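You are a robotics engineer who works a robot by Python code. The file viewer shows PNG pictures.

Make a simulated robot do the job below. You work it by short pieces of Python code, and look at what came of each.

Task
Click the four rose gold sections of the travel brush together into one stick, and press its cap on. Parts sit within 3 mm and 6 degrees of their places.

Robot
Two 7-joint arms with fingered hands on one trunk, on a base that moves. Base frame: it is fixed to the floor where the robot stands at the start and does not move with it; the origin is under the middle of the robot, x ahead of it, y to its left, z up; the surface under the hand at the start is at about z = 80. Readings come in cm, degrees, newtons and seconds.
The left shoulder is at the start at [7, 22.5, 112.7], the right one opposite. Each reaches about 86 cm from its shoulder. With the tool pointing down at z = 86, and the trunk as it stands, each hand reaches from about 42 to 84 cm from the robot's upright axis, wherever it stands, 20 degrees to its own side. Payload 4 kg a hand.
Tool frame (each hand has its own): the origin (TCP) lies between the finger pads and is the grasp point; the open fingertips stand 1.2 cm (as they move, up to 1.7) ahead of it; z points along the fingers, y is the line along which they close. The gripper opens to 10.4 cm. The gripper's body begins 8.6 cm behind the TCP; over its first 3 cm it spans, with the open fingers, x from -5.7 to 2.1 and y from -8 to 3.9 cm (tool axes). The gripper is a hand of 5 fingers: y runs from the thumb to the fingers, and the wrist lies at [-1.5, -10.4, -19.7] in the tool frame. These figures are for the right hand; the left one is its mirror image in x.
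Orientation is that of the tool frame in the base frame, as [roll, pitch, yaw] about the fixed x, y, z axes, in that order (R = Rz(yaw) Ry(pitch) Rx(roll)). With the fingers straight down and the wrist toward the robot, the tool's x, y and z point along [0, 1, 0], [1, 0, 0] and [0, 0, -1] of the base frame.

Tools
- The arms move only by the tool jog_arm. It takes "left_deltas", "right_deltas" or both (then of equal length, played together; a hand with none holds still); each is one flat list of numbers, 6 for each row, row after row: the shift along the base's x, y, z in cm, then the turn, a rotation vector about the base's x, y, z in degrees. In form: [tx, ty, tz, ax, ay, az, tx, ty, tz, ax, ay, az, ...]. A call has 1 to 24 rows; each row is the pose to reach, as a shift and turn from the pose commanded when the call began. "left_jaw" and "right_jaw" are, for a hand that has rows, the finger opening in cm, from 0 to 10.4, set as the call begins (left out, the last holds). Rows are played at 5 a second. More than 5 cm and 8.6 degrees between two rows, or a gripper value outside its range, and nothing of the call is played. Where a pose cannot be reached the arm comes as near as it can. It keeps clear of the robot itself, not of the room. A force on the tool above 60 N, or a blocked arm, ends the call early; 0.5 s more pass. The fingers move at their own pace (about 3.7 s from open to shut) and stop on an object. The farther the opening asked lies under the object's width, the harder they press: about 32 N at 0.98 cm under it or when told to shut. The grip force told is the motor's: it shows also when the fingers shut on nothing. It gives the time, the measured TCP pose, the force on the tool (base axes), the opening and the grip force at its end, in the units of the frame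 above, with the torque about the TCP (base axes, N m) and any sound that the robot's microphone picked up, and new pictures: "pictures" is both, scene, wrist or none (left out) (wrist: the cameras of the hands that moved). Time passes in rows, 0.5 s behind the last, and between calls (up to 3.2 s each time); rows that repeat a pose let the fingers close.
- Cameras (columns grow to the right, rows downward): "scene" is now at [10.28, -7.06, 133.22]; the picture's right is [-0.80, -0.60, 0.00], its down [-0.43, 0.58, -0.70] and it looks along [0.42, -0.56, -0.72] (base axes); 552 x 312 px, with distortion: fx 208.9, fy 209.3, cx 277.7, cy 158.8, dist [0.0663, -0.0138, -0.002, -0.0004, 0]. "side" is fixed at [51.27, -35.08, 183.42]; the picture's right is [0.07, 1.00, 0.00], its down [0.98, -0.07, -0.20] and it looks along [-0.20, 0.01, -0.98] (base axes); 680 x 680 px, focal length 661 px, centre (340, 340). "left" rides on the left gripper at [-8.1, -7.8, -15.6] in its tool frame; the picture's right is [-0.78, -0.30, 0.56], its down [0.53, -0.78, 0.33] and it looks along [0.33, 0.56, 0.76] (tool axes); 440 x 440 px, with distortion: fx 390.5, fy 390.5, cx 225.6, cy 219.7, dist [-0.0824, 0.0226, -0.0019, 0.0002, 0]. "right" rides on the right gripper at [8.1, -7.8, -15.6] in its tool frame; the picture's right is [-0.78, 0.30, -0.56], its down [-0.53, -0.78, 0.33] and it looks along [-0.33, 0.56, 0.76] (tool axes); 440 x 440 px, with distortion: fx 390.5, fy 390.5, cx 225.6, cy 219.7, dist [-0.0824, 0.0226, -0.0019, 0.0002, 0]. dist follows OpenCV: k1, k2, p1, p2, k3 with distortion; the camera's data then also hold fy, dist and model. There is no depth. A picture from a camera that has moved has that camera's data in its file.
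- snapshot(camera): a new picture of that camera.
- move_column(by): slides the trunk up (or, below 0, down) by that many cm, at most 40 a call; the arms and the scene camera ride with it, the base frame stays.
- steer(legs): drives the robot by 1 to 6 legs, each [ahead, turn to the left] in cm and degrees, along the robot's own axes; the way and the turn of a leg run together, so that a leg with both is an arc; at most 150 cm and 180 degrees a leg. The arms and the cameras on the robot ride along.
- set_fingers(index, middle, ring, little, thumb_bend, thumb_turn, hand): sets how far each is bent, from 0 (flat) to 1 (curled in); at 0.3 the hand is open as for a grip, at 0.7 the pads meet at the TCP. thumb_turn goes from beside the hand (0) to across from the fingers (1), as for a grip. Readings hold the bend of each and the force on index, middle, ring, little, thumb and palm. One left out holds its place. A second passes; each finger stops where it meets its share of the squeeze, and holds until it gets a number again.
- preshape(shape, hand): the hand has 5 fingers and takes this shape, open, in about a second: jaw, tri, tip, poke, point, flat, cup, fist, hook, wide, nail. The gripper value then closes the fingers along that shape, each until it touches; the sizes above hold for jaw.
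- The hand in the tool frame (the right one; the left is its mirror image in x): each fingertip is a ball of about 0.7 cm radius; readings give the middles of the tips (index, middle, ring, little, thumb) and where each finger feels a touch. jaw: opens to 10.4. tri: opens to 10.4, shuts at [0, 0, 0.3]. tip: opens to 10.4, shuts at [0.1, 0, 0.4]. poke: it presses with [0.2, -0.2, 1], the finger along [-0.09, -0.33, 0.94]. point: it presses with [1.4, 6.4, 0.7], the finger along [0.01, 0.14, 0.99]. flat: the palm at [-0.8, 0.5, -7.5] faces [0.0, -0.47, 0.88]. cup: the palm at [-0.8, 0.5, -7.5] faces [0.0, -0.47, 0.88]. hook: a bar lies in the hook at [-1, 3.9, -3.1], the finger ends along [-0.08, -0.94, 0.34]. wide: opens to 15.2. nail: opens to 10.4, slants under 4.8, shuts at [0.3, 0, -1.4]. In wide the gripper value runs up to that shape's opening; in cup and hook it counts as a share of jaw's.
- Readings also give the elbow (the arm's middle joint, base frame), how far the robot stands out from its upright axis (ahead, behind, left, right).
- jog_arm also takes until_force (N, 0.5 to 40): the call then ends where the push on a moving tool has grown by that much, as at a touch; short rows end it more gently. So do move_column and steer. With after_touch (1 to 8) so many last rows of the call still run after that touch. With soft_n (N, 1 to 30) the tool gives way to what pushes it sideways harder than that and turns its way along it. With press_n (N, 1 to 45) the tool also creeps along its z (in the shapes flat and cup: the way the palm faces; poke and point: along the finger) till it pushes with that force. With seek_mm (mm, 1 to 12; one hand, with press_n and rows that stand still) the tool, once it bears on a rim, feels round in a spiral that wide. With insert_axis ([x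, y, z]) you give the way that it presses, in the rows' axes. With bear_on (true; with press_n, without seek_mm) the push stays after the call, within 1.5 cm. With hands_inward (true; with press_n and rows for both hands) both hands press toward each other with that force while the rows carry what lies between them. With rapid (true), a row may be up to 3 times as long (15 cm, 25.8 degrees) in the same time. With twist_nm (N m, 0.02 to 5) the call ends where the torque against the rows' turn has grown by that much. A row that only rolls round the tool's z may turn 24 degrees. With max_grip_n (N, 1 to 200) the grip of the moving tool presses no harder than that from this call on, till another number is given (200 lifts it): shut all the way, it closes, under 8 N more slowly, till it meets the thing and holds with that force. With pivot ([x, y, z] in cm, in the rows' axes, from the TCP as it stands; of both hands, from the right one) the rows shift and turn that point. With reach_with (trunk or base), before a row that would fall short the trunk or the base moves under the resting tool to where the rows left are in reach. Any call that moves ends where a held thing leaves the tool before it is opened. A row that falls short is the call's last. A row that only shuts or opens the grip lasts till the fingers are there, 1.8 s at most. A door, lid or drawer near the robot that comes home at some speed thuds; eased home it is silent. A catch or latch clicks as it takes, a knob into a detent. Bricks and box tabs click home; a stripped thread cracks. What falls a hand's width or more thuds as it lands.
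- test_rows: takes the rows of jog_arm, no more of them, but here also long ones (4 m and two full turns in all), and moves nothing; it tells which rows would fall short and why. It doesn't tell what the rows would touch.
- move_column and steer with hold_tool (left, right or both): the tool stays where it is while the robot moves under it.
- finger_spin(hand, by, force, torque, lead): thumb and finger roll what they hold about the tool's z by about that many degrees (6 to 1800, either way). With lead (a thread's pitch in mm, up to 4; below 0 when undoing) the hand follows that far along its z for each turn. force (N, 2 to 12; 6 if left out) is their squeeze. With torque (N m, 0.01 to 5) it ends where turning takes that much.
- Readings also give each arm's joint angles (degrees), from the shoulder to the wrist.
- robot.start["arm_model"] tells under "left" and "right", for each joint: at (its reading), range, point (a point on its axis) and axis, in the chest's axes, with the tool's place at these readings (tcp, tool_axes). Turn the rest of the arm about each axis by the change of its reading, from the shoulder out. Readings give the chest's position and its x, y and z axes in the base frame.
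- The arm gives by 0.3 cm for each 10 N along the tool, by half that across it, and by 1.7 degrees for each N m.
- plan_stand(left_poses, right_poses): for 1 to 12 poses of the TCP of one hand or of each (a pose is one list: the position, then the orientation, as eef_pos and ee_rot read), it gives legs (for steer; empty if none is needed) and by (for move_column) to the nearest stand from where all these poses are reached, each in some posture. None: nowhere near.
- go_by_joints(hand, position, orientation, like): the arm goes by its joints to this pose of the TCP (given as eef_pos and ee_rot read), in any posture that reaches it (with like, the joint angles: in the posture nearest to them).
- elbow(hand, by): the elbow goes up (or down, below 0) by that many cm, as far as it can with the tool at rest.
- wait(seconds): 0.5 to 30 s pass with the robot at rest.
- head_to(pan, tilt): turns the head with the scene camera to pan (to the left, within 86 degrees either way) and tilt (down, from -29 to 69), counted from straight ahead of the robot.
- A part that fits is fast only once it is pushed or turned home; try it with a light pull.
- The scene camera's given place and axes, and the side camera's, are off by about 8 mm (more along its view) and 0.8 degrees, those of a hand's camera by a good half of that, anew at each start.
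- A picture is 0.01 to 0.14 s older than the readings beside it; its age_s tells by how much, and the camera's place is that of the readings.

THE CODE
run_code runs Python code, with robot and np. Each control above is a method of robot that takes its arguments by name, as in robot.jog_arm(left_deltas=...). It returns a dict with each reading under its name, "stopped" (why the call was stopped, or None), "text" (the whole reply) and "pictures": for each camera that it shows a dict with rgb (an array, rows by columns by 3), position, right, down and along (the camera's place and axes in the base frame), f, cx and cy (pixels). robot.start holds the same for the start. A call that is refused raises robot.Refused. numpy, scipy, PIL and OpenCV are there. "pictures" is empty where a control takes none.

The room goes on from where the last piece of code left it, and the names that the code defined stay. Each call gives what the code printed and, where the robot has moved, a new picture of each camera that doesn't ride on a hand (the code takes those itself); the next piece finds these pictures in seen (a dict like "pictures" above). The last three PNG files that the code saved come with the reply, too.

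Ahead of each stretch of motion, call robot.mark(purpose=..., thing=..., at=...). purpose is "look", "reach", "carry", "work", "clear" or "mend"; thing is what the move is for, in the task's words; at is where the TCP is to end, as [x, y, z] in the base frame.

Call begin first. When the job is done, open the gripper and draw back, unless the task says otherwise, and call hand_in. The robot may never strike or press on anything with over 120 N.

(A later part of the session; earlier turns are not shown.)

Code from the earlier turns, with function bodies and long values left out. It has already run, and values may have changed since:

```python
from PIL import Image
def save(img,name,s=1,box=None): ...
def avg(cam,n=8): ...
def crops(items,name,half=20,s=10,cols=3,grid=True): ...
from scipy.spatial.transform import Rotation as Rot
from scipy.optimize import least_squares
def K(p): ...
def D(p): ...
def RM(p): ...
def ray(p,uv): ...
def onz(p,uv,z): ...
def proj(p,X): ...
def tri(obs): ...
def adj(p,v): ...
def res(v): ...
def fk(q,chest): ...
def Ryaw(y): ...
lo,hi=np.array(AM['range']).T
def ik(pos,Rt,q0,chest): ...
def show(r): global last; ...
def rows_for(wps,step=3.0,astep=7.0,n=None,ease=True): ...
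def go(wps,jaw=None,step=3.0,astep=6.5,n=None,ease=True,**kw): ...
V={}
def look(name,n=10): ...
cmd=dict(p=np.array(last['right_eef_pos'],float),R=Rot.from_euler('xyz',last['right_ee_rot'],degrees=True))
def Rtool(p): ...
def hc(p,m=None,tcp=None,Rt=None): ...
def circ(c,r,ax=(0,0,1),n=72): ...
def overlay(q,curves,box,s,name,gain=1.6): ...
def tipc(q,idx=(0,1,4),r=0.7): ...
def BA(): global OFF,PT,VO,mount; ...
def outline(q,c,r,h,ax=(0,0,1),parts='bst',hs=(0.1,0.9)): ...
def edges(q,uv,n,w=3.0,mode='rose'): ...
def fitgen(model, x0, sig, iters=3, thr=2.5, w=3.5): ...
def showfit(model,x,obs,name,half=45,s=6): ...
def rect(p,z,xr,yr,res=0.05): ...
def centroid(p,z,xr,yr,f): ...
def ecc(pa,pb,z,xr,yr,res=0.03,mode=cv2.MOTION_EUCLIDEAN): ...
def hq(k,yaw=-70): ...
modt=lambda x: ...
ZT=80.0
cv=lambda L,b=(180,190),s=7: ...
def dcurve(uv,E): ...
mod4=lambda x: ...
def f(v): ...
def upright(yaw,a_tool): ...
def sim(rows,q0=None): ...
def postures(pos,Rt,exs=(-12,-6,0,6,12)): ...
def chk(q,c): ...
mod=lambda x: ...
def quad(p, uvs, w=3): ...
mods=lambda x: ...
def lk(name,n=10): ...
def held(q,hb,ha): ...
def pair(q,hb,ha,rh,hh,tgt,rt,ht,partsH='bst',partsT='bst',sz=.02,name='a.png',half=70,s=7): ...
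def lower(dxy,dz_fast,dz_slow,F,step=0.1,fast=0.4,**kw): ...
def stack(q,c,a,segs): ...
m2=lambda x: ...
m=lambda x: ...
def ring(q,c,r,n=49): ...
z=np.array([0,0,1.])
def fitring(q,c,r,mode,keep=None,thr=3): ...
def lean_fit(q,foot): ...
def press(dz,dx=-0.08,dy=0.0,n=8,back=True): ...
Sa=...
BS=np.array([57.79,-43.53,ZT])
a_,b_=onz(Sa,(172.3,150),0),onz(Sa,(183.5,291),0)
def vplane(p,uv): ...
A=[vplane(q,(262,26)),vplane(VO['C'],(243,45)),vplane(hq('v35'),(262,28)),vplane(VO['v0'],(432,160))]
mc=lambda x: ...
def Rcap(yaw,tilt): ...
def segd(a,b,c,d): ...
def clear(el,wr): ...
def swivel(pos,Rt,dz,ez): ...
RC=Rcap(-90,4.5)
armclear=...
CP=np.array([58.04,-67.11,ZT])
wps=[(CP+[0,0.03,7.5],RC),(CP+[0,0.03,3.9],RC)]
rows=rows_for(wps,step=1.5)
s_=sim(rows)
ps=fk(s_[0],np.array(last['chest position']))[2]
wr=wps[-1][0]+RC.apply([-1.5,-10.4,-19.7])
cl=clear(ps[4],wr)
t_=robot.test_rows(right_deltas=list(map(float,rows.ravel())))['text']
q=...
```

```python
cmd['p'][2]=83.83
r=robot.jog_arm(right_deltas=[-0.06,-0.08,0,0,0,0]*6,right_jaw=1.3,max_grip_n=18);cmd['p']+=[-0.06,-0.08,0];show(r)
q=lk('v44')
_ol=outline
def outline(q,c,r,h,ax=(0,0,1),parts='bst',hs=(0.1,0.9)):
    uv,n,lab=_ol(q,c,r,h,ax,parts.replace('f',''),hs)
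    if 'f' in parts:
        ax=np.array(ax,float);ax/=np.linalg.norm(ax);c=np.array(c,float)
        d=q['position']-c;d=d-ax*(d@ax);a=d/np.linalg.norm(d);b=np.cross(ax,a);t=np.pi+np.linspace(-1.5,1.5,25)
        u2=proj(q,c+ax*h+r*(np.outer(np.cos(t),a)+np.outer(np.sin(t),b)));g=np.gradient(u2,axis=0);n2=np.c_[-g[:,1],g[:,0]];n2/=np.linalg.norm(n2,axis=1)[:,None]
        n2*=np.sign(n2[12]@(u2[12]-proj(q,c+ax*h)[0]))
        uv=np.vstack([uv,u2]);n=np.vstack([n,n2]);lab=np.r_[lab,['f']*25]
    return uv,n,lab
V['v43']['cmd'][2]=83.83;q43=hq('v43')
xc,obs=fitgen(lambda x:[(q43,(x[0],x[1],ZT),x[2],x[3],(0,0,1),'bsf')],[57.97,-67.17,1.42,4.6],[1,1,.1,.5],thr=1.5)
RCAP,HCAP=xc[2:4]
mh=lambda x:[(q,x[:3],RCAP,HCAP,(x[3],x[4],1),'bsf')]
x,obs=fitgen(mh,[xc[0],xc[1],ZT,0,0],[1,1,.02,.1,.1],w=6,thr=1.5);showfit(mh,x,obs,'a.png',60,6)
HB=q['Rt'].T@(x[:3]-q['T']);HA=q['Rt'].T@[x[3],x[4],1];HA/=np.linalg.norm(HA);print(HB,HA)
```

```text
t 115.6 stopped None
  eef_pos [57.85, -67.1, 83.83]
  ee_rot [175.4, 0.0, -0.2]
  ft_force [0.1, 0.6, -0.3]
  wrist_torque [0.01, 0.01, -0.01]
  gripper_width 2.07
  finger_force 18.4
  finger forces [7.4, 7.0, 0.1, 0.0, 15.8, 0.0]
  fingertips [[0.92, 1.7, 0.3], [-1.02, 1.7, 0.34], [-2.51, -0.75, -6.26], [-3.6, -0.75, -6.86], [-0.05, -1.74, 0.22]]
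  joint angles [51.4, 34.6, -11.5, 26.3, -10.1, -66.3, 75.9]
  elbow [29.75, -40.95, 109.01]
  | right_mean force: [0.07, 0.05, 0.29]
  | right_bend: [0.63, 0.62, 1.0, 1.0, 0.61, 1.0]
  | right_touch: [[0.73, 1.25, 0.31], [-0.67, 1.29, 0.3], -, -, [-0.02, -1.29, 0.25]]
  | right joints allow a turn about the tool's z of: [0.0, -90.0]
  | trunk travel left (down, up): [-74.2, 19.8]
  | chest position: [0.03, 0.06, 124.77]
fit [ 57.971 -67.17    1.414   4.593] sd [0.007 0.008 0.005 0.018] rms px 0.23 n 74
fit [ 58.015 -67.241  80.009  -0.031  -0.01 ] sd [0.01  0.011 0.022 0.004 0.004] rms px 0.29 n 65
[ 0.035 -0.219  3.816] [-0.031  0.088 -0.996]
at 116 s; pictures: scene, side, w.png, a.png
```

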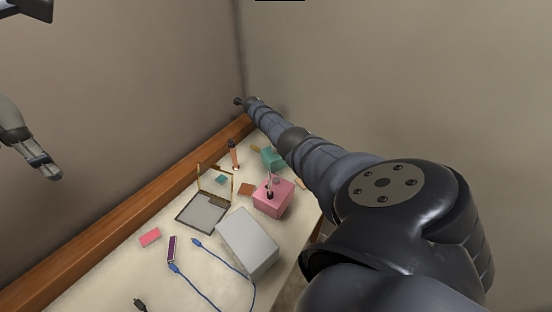

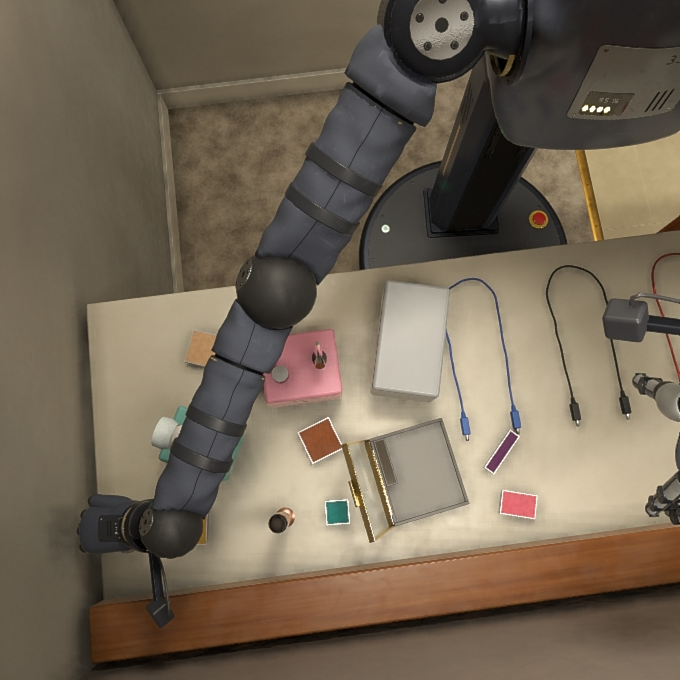

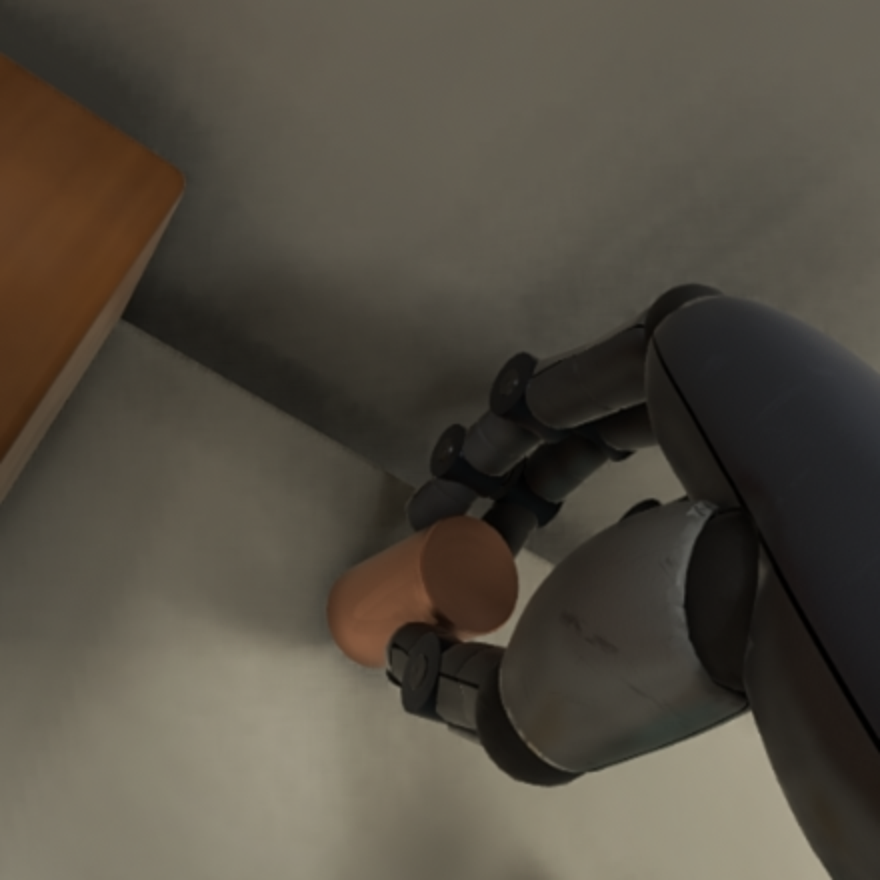

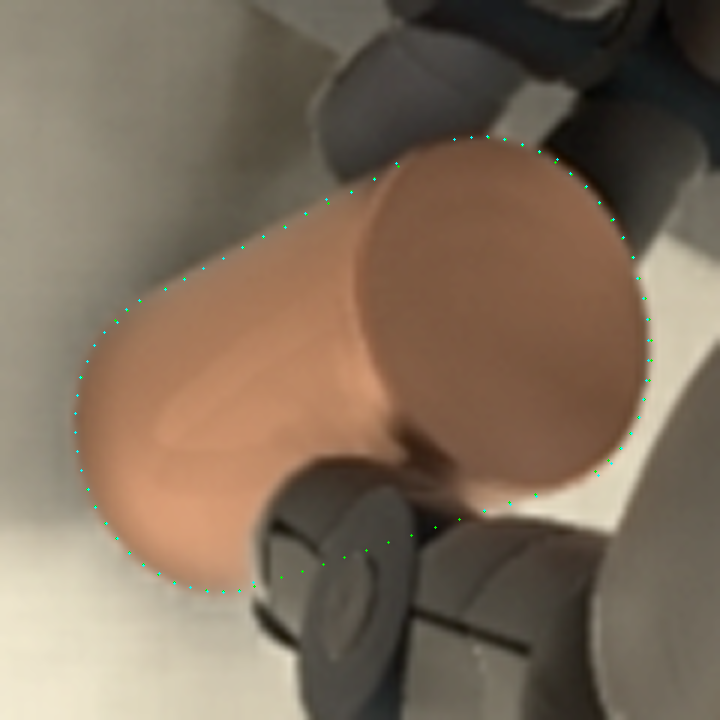

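```python
Ru=upright(-75,HA);T1=BS+[0,0,16.5]-Ru.apply(HB)
wps=[((57.98,-66.9,90),RC),((57.95,-62,98.5),upright(-85,HA)),((57.9,-51,101.8),Ru),(T1,Ru)]
rows=rows_for(wps,step=2.5);ok=True
ch=np.array(last['chest position'])
ext=np.vstack([rows,rows[-1]+[0,0,-3,0,0,0],rows[-1]+[0,0,-6,0,0,0]])
for n in list(range(2,len(ext),3))+[len(ext)]:
    s_=sim(ext[:n]);ps=fk(s_[0],ch)[2];c1,c2=clear(ps[3],ps[5]),clear(ps[4],ps[5]);mn=min(list(c1.values())+list(c2.values()));print((cmd['p']+ext[n-1,:3]).round(1),s_[1],mn);ok&=mn>5.2
t_=robot.test_rows(right_deltas=list(map(float,rows.ravel())))['text'];print(t_[:40])
if ok and t_.startswith('every'):
    robot.mark(purpose='carry',thing='cap onto the stick',at=[57.75,-43.55,95.5])
    go(wps,step=2.5);print(armclear())
    q=lk('v45');c,a=held(q,HB,HA)
    x,obs=fitgen(mh,np.r_[c,a[:2]],[1,1,.02,.1,.1],w=5,thr=1.5);showfit(mh,x,obs,'a.png',110,4)
    print(q['Rt'].T@(x[:3]-q['T']),q['Rt'].T@[x[3],x[4],1])
```

```text
[ 58.  -67.1  86.5] [ 29. -42. 109.] 7.2
[ 58.  -66.5  92. ] [ 28. -43. 109.] 9.8
[ 58.  -62.5  98.1] [ 27. -43. 109.] 12.6
[ 57.9 -56.2 101. ] [ 26. -43. 107.] 11.4
[ 57.9 -49.4 101.7] [ 27. -41. 106.] 9.1
[ 57.8 -44.5 100.7] [ 27. -39. 105.] 7.1
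[ 57.8 -43.4  94.3] [ 25. -38. 102.] 4.0
every row is in reach
right fingertips a
at 116 s; pictures: scene, side
```

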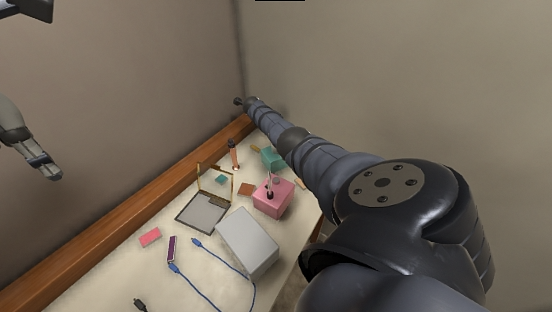

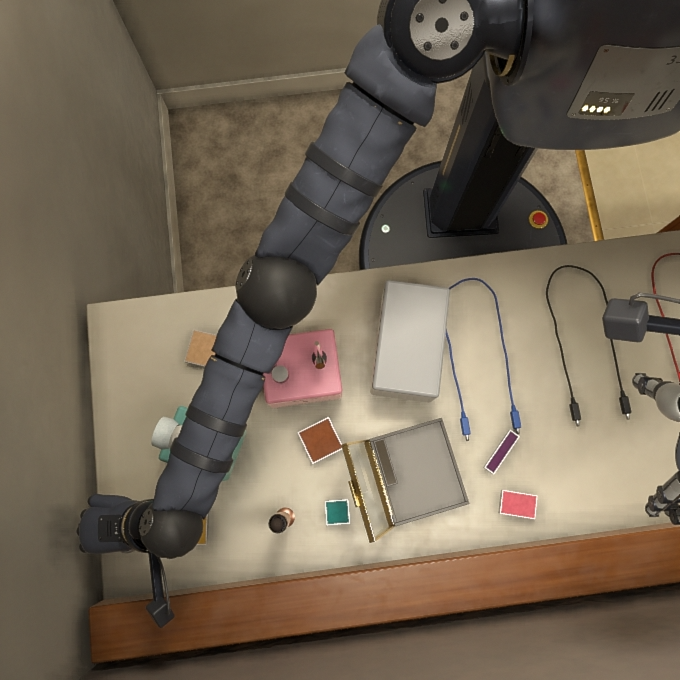

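```python
robot.mark(purpose='carry',thing='cap onto the stick',at=[57.75,-43.5,95.5])
r=robot.move_column(by=11);show(r);cmd['p'][2]+=11
wps=[((57.95,-61,99),upright(-85,HA)),((57.9,-51,101.6),Ru),(T1,Ru)]
rows=rows_for(wps,step=2.5);ok=True
ch=np.array(last['chest position'])
ext=np.vstack([rows,rows[-1]+[0,0,-3,0,0,0],rows[-1]+[0,0,-6,0,0,0]])
for n in list(range(2,len(ext),4))+[len(ext)]:
    s_=sim(ext[:n]);ps=fk(s_[0],ch)[2];c1,c2=clear(ps[3],ps[5]),clear(ps[4],ps[5]);mn=min(list(c1.values())+list(c2.values()));print((cmd['p']+ext[n-1,:3]).round(1),s_[1],mn);ok&=mn>5.2
if ok and r['right_gripper_width']>1.8:
    go(wps,step=2.5);print(armclear())
    q=lk('v45');c,a=held(q,HB,HA)
    x,obs=fitgen(mh,np.r_[c,a[:2]],[1,1,.02,.1,.1],w=5,thr=1.5);showfit(mh,x,obs,'a.png',110,4)
    print(q['Rt'].T@(x[:3]-q['T']),q['Rt'].T@[x[3],x[4],1])
```

```text
t 117.5 stopped None
  eef_pos [57.87, -67.24, 94.84]
  ee_rot [175.4, 0.0, -0.2]
  ft_force [0.3, -0.1, -0.2]
  wrist_torque [0.01, 0.03, 0.03]
  gripper_width 2.07
  finger_force 18.0
  finger forces [6.9, 7.6, 0.1, 0.0, 15.6, 0.1]
  fingertips [[0.96, 1.71, 0.38], [-0.94, 1.75, 0.44], [-2.52, -0.49, -6.5], [-3.77, -0.43, -7.13], [-0.05, -1.74, 0.22]]
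  joint angles [51.3, 34.6, -11.3, 26.4, -10.2, -66.4, 75.9]
  elbow [29.68, -41.16, 120.15]
  | right_bend: [0.63, 0.63, 1.0, 1.0, 0.61, 1.0]
  | right_touch: [[0.72, 1.3, 0.3], [-0.73, 1.33, 0.39], -, -, [-0.01, -1.21, 0.36]]
  | trunk travel left (down, up): [-85.2, 8.8]
  | chest position: [0.07, -0.02, 135.68]
[ 58.  -65.   96.7] [ 28. -41. 118.] 15.9
[ 57.9 -57.2 100.4] [ 25. -41. 115.] 15.9
[ 57.9 -48.  101.4] [ 24. -39. 113.] 13.6
[ 57.8 -43.4  97.3] [ 24. -37. 111.] 10.8
[ 57.8 -43.4  94.3] [ 23. -36. 110.] 9.6
t 120.6 stopped None
  eef_pos [57.73, -43.43, 100.33]
  ee_rot [174.6, 1.8, 14.9]
  ft_force [0.1, -0.7, -0.5]
  wrist_torque [0.01, 0.01, 0.01]
  gripper_width 2.09
  finger_force 18.0
  finger forces [8.0, 8.8, 0.0, 0.0, 16.1, 0.0]
  fingertips [[0.85, 1.65, 0.45], [-1.01, 1.7, 0.4], [-2.52, -0.39, -6.53], [-3.77, -0.43, -7.13], [-0.09, -1.85, 0.21]]
  joint angles [31.1, 26.7, -15.9, 83.7, -11.2, -102.3, 74.3]
  elbow [23.91, -36.68, 111.42]
  | right_bend: [0.63, 0.62, 1.0, 1.0, 0.62, 1.0]
  | right_touch: [[0.56, 1.3, 0.29], [-0.76, 1.44, 0.36], -, -, [-0.06, -1.24, 0.28]]
  | right joints allow a turn about the tool's z of: [80.0, -180.0]
  | trunk travel left (down, up): [-85.2, 8.8]
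  | chest position: [0.03, 0.01, 135.66]
cmd [ 57.839 -43.394 100.319]
{'white': np.float64(25.8), 'head': np.float64(26.3), 'rod': np.float64(13.2), 'stick': np.float64(25.9)}
fit [ 57.648 -43.531  96.517   0.029  -0.003] sd [0.01  0.014 0.027 0.004 0.006] rms px 0.33 n 66
[-0.103 -0.254  3.8  ] [-0.004  0.099 -0.996]
at 121 s; pictures: scene, side, w.png, a.png
```

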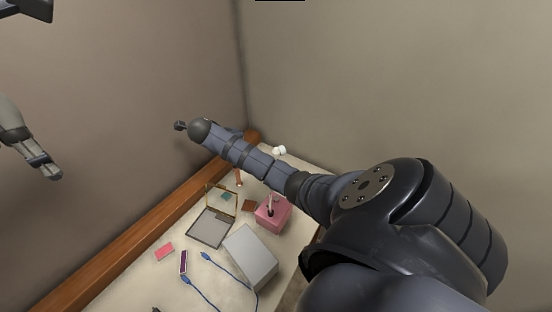

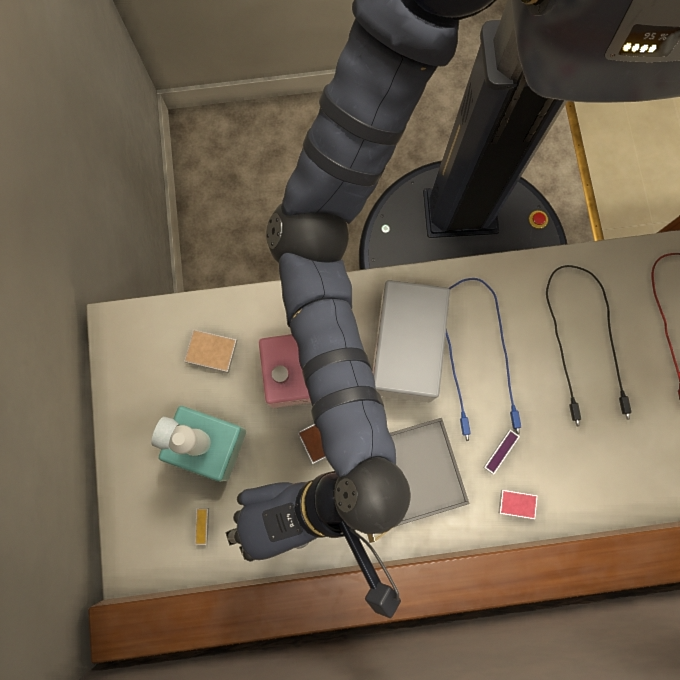

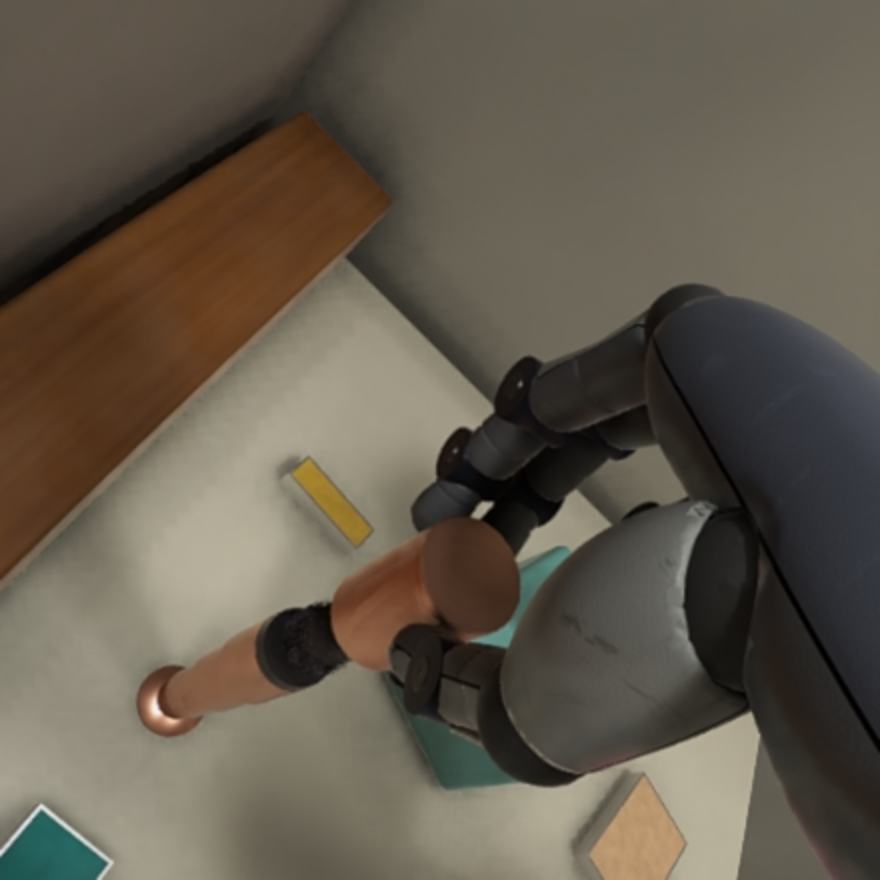

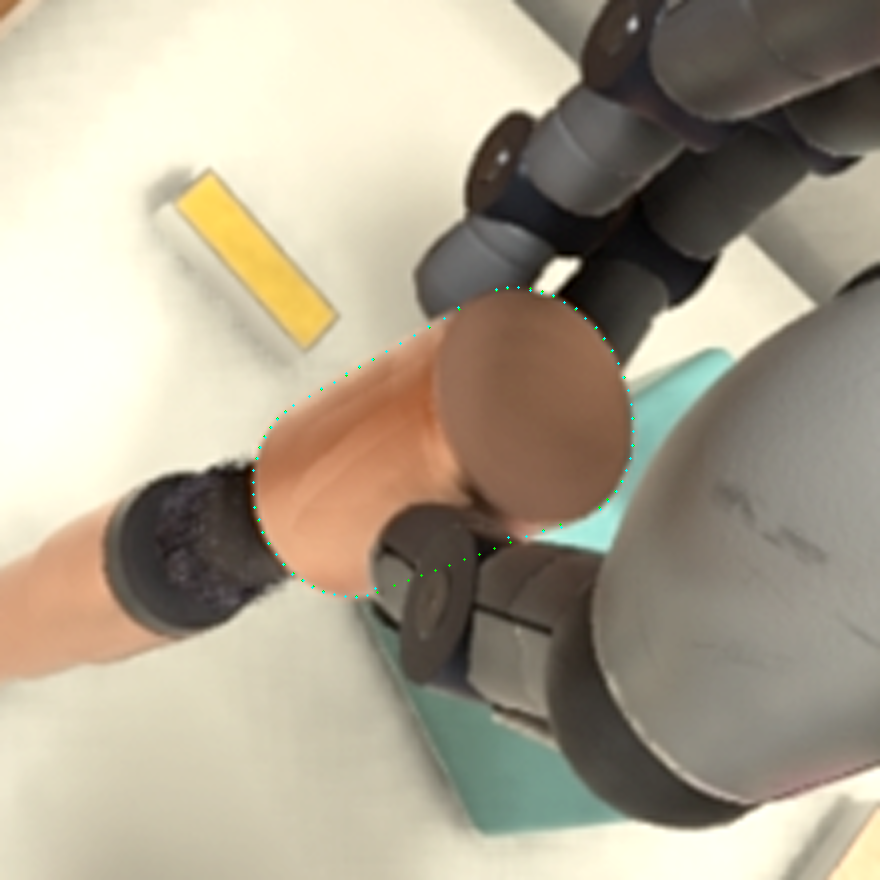

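```python
def stickxy(q):
    ms=lambda x:[(q,(x[0],x[1],88.6),1.275,3.173,(0,0,1),'st'),(q,(x[0],x[1],85.5),1.125,2.0,(0,0,1),'s')]
    xs_,obs=fitgen(ms,BS[:2],[1,1],w=4,thr=2)
    vb=fitring(q,BS+z*.2,1.5,'rose',lambda uv:uv[:,0]<proj(q,BS)[0,0]+6);print('top',xs_,'foot',vb)
    return xs_,vb[0][:2]
HB=q['Rt'].T@(x[:3]-q['T']);HA=q['Rt'].T@[x[3],x[4],1];HA/=np.linalg.norm(HA)
t1,t2=stickxy(q);tg=0.6*t1+0.4*t2
if np.linalg.norm(t1-t2)<0.2:
    Ru=upright(-75,HA);Tt=np.r_[tg,0]-Ru.apply(HB)
    robot.mark(purpose='work',thing='press the cap on',at=[float(Tt[0]),float(Tt[1]),95.5])
    go([(Tt+[0,0,95.7],Ru),(Tt+[0,0,93.2],Ru)],step=0.6,astep=1.5)
    q=lk('v46');c,a=held(q,HB,HA)
    x,obs=fitgen(mh,np.r_[c,a[:2]],[1,1,.02,.1,.1],w=3,thr=1.5);showfit(mh,x,obs,'a.png',110,4)
    t1,t2=stickxy(q);print(t1-x[:2],t2-x[:2])
```

```text
fit [ 57.797 -43.433] sd [0.006 0.007] rms px 0.38 n 72
top [ 57.797 -43.433] foot (array([ 57.816, -43.36 ,   1.487]), np.int64(30), np.float64(0.18))
t 122.4 stopped None
  eef_pos [57.83, -43.2, 97.06]
  ee_rot [174.4, 0.3, 14.9]
  ft_force [-0.5, -0.2, -0.7]
  wrist_torque [0.02, -0.01, -0.02]
  gripper_width 2.09
  finger_force 18.0
  finger forces [7.9, 8.8, 0.0, 0.0, 16.1, 0.0]
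  fingertips [[0.85, 1.65, 0.45], [-1.01, 1.7, 0.4], [-2.52, -0.39, -6.53], [-3.77, -0.43, -7.13], [-0.09, -1.85, 0.21]]
  joint angles [28.7, 26.2, -16.8, 81.1, -11.4, -97.1, 78.3]
  elbow [22.96, -36.69, 110.31]
  | right_bend: [0.63, 0.62, 1.0, 1.0, 0.62, 1.0]
  | right_touch: [[0.57, 1.29, 0.25], [-0.7, 1.35, 0.27], -, -, [-0.1, -1.27, 0.26]]
  | right joints allow a turn about the tool's z of: [80.0, -180.0]
  | trunk travel left (down, up): [-85.2, 8.8]
  | chest position: [0.01, 0.01, 135.74]
cmd [ 57.886 -43.254  97.006]
fit [ 57.811 -43.388  93.211   0.001  -0.002] sd [0.008 0.013 0.023 0.003 0.005] rms px 0.38 n 66
fit [ 57.786 -43.536] sd [0.005 0.006] rms px 0.37 n 72
top [ 57.786 -43.536] foot (array([ 57.833, -43.522,   1.486]), np.int64(29), np.float64(0.19))
[-0.026 -0.147] [ 0.022 -0.133]
at 122 s; pictures: scene, side, w.png, a.png
```

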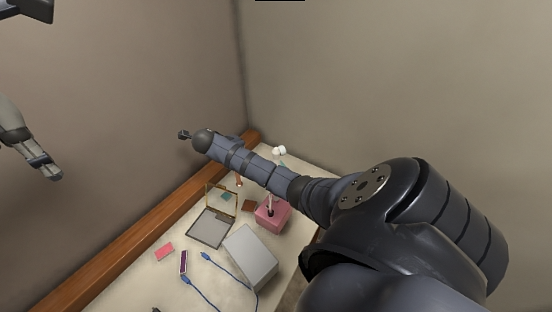

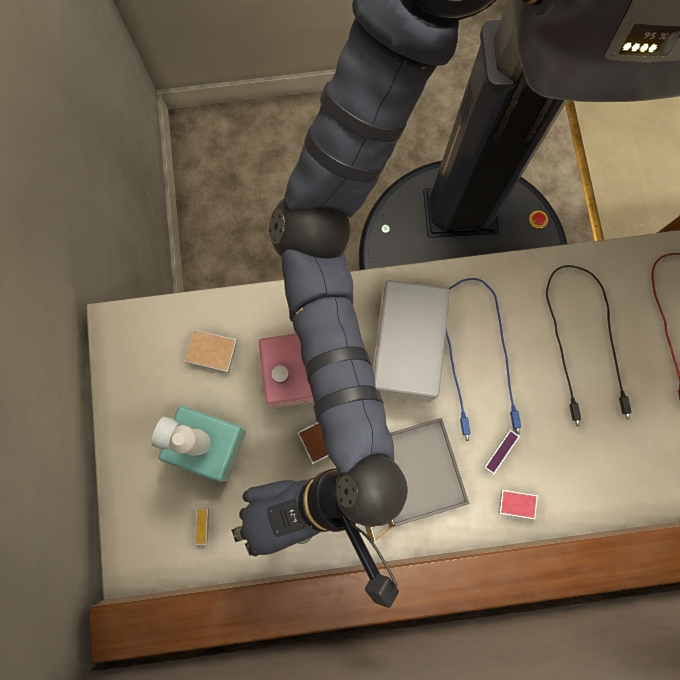

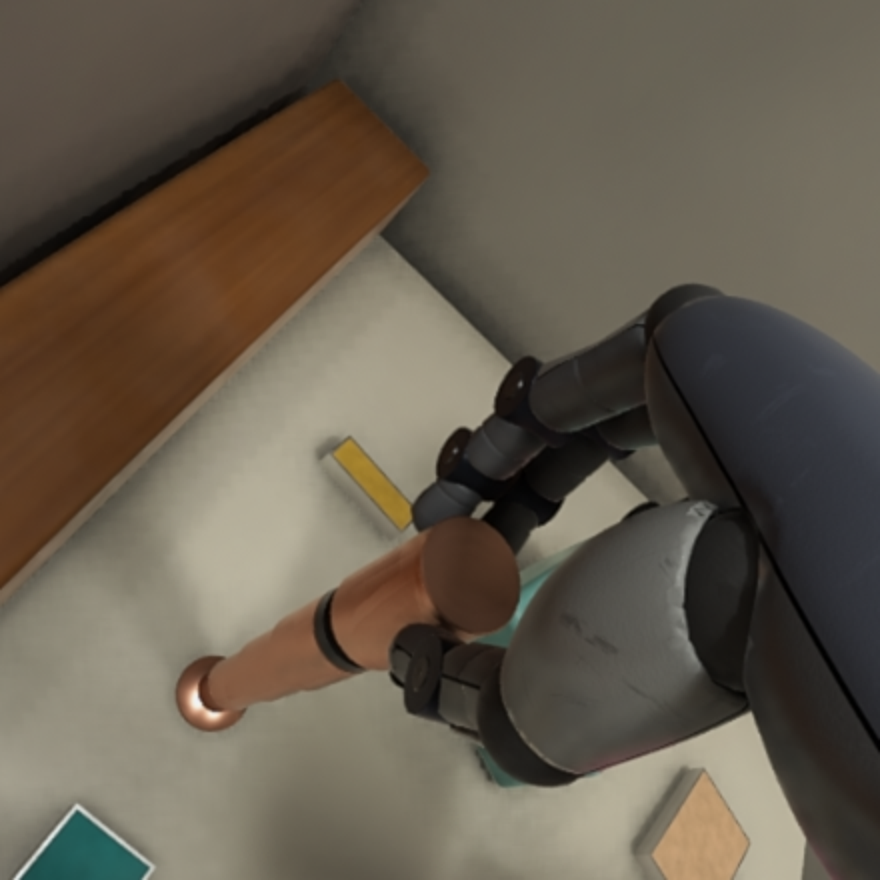

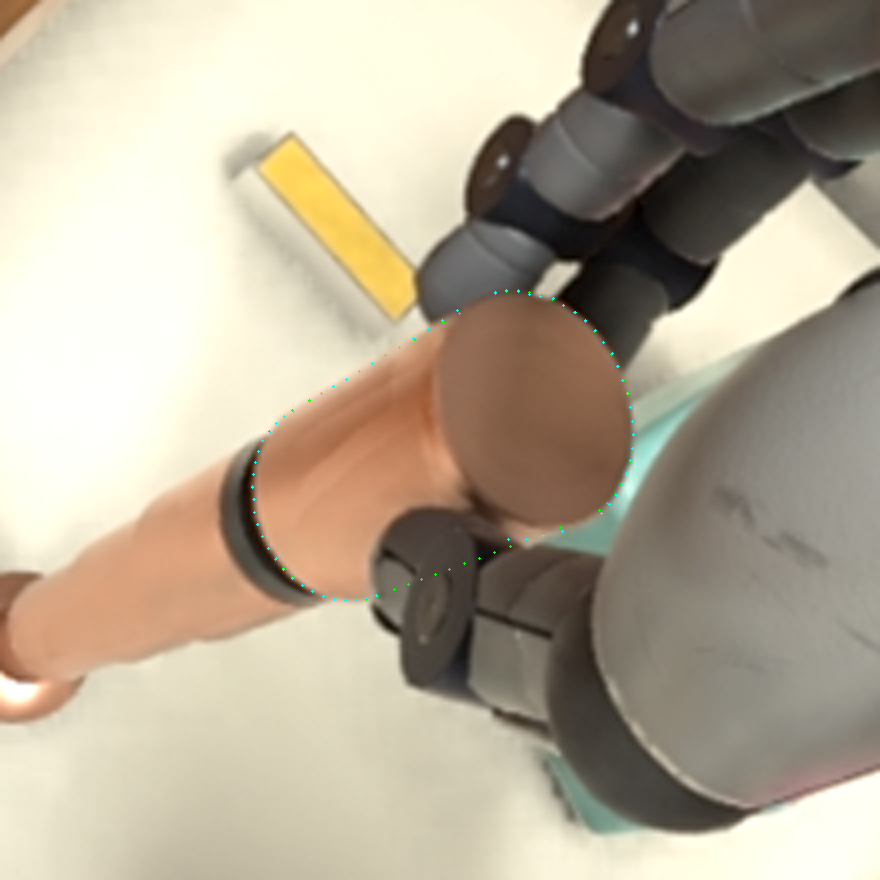

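```python
HB=q['Rt'].T@(x[:3]-q['T']);HA=q['Rt'].T@[x[3],x[4],1];HA/=np.linalg.norm(HA)
r=lower((-0.005,-0.14),0.4,1.1,3.0,step=0.125,fast=0.2)
zb=r['right_eef_pos'][2]-3.8;print('cap rim z',zb)
if zb<92.0:
    r=press(1.15,dx=-0.08,n=7)
q=lk('v47');c,a=held(q,HB,HA)
x,obs=fitgen(mh,np.r_[c,a[:2]],[1,1,.05,.1,.1],w=3,thr=1.5);showfit(mh,x,obs,'a.png',120,4)
print(fitring(q,BS+z*.2,1.5,'rose',lambda uv:uv[:,0]<proj(q,BS)[0,0]+6))
```

```text
t 125.0 stopped None
  eef_pos [57.74, -43.45, 95.68]
  ee_rot [174.4, 0.2, 14.9]
  ft_force [-0.1, 0.8, 2.0]
  wrist_torque [0.0, 0.04, -0.01]
  gripper_width 2.09
  finger_force 18.0
  finger forces [8.1, 8.9, 0.1, 0.0, 16.6, 0.0]
  fingertips [[0.85, 1.65, 0.45], [-1.01, 1.7, 0.4], [-2.52, -0.39, -6.53], [-3.77, -0.43, -7.13], [-0.09, -1.85, 0.21]]
  joint angles [28.0, 25.9, -16.8, 79.4, -11.8, -94.9, 79.2]
  elbow [22.56, -36.12, 109.89]
  | right_bend: [0.63, 0.62, 1.0, 1.0, 0.62, 1.0]
  | right_touch: [[0.67, 1.33, 0.32], [-0.7, 1.38, 0.25], -, -, [-0.09, -1.25, 0.3]]
  | right joints allow a turn about the tool's z of: [70.0, -170.0]
  | trunk travel left (down, up): [-85.2, 8.8]
  | chest position: [-0.02, 0.04, 135.74]
cap rim z 91.88000000000001
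t 127.1 stopped None
  eef_pos [57.73, -43.41, 95.33]
  ee_rot [174.1, -0.2, 14.8]
  ft_force [-1.1, 0.7, 14.1]
  wrist_torque [0.06, 0.01, -0.01]
  gripper_width 2.19
  finger_force 17.8
  finger forces [9.3, 8.9, 0.1, 0.1, 19.4, 0.1]
  fingertips [[0.93, 1.63, 0.27], [-1.07, 1.68, 0.37], [-2.52, -0.39, -6.53], [-3.77, -0.43, -7.13], [-0.09, -1.85, 0.21]]
  joint angles [27.9, 25.6, -16.8, 78.6, -12.2, -94.0, 79.7]
  elbow [22.59, -35.71, 110.18]
  | right_mean force: [-0.3, 0.55, 13.39]
  | right_bend: [0.63, 0.63, 1.0, 1.0, 0.62, 1.0]
  | right_touch: [[0.75, 1.24, 0.29], [-0.63, 1.4, 0.34], -, -, [-0.05, -1.23, 0.3]]
  | right joints allow a turn about the tool's z of: [70.0, -170.0]
  | trunk travel left (down, up): [-85.2, 8.8]
  | chest position: [-0.16, 0.14, 135.72]
  | heard: snap
t 128.2 stopped None
  eef_pos [57.75, -43.36, 95.61]
  ee_rot [174.5, 0.3, 14.9]
  ft_force [-0.7, 0.9, 2.8]
  wrist_torque [0.05, 0.01, -0.02]
  gripper_width 2.24
  finger_force 17.9
  finger forces [8.2, 7.6, 0.1, 0.0, 16.8, 0.1]
  fingertips [[0.93, 1.63, 0.27], [-1.07, 1.68, 0.37], [-2.52, -0.39, -6.53], [-3.77, -0.43, -7.13], [-0.09, -1.85, 0.21]]
  joint angles [27.9, 25.7, -16.6, 79.1, -11.9, -94.8, 79.1]
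  elbow [22.76, -36.64, 110.14]
  | right_bend: [0.64, 0.63, 1.0, 1.0, 0.62, 1.0]
  | right_touch: [[0.68, 1.2, 0.3], [-0.71, 1.36, 0.25], -, -, [-0.21, -1.29, 0.34]]
  | right joints allow a turn about the tool's z of: [80.0, -170.0]
  | trunk travel left (down, up): [-85.2, 8.8]
  | chest position: [0.05, -0.0, 135.63]
cmd [ 57.881 -43.394  95.322]
fit [ 57.869 -43.436  91.57   -0.019  -0.028] sd [0.015 0.032 0.05  0.006 0.012] rms px 0.55 n 54
(array([ 57.883, -43.491,   1.487]), np.int64(29), np.float64(0.18))
at 128 s; pictures: scene, side, w.png, a.png
```

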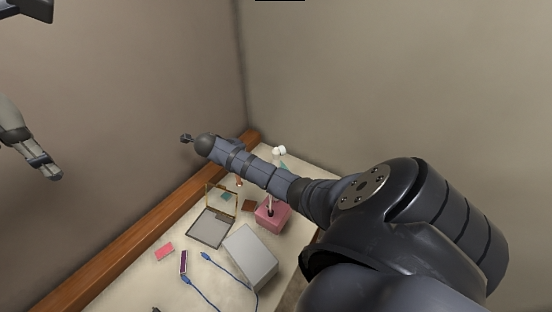

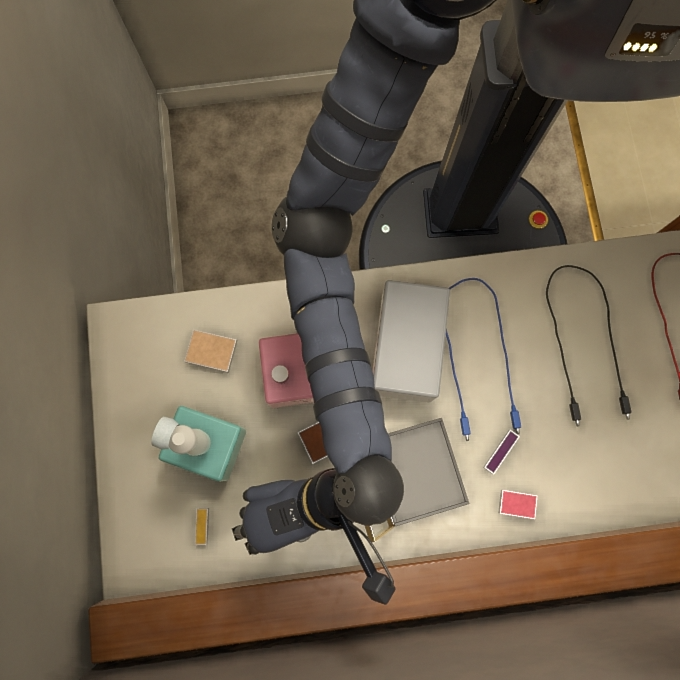

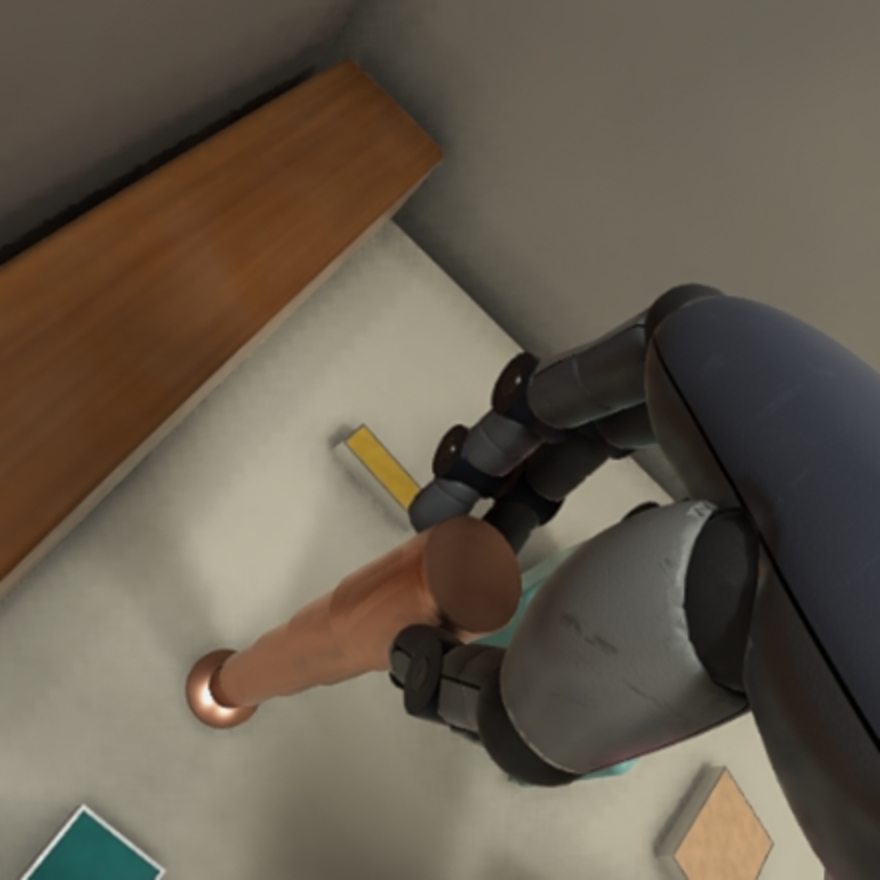

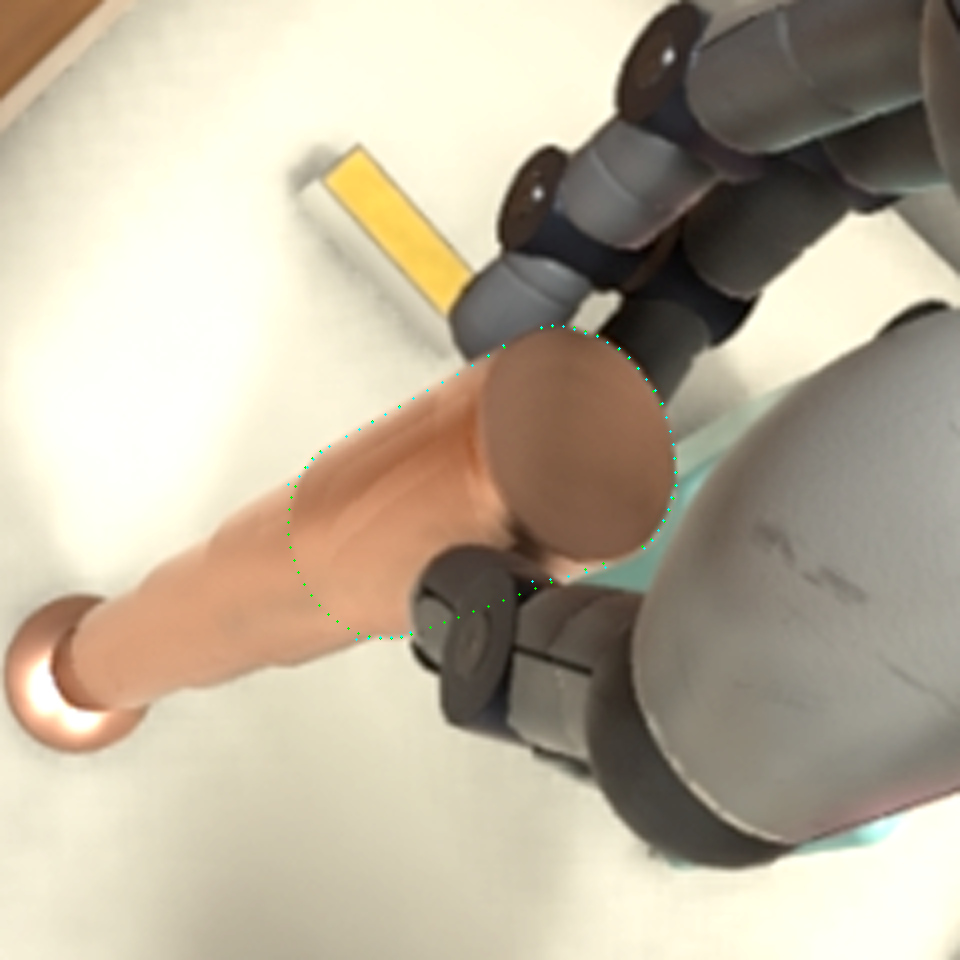

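```python
robot.mark(purpose='work',thing='light pull on the cap',at=[57.85,-43.4,96.6])
go([(cmd['p']+[0,0,1.25],cmd['R'])],n=4)
q=lk('v48');kp=lambda uv:uv[:,0]<118
print('if on table',fitring(q,BS+z*.2,1.5,'rose',kp),'if lifted',fitring(q,BS+z*1.2,1.5,'rose',kp))
c,a=held(q,HB,HA);x,obs=fitgen(mh,np.r_[c,a[:2]],[1,1,.03,.02,.02],w=3,thr=1.5);print('cap top xy',x[:2]+x[3:5]*4.6)
Image.fromarray(np.vstack([overlay(V[k],[],(85,250,275,372),4,None,1.4) for k in ['v47','v48']])).save('a.png')
```

```text
t 129.3 stopped None
  eef_pos [57.85, -43.55, 96.55]
  ee_rot [174.1, 0.2, 14.8]
  ft_force [0.2, -0.5, -0.9]
  wrist_torque [-0.03, -0.02, 0.0]
  gripper_width 2.21
  finger_force 18.0
  finger forces [7.9, 6.9, 0.1, 0.0, 15.3, 0.1]
  fingertips [[0.93, 1.63, 0.27], [-1.07, 1.68, 0.37], [-2.52, -0.39, -6.53], [-3.77, -0.43, -7.13], [-0.21, -1.91, 0.31]]
  joint angles [28.3, 26.0, -16.4, 80.6, -12.0, -96.1, 78.4]
  elbow [22.64, -36.75, 110.55]
  | right_bend: [0.64, 0.63, 1.0, 1.0, 0.62, 1.0]
  | right_touch: [[0.67, 1.18, 0.28], [-0.76, 1.18, 0.26], -, -, [-0.14, -1.42, 0.3]]
  | right joints allow a turn about the tool's z of: [80.0, -180.0]
  | trunk travel left (down, up): [-85.2, 8.8]
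  | chest position: [0.1, -0.02, 135.72]
cmd [ 57.881 -43.394  96.572]
if on table (array([ 58.151, -44.187,   1.229]), np.int64(12), np.float64(0.14)) if lifted (array([ 58.182, -44.1  ,   1.491]), np.int64(28), np.float64(0.32))
fit [ 57.975 -43.493  92.806  -0.042   0.004] sd [0.014 0.026 0.038 0.006 0.008] rms px 0.46 n 54
cap top xy [ 57.78  -43.473]
at 129 s; pictures: scene, side, w.png, a.png
```

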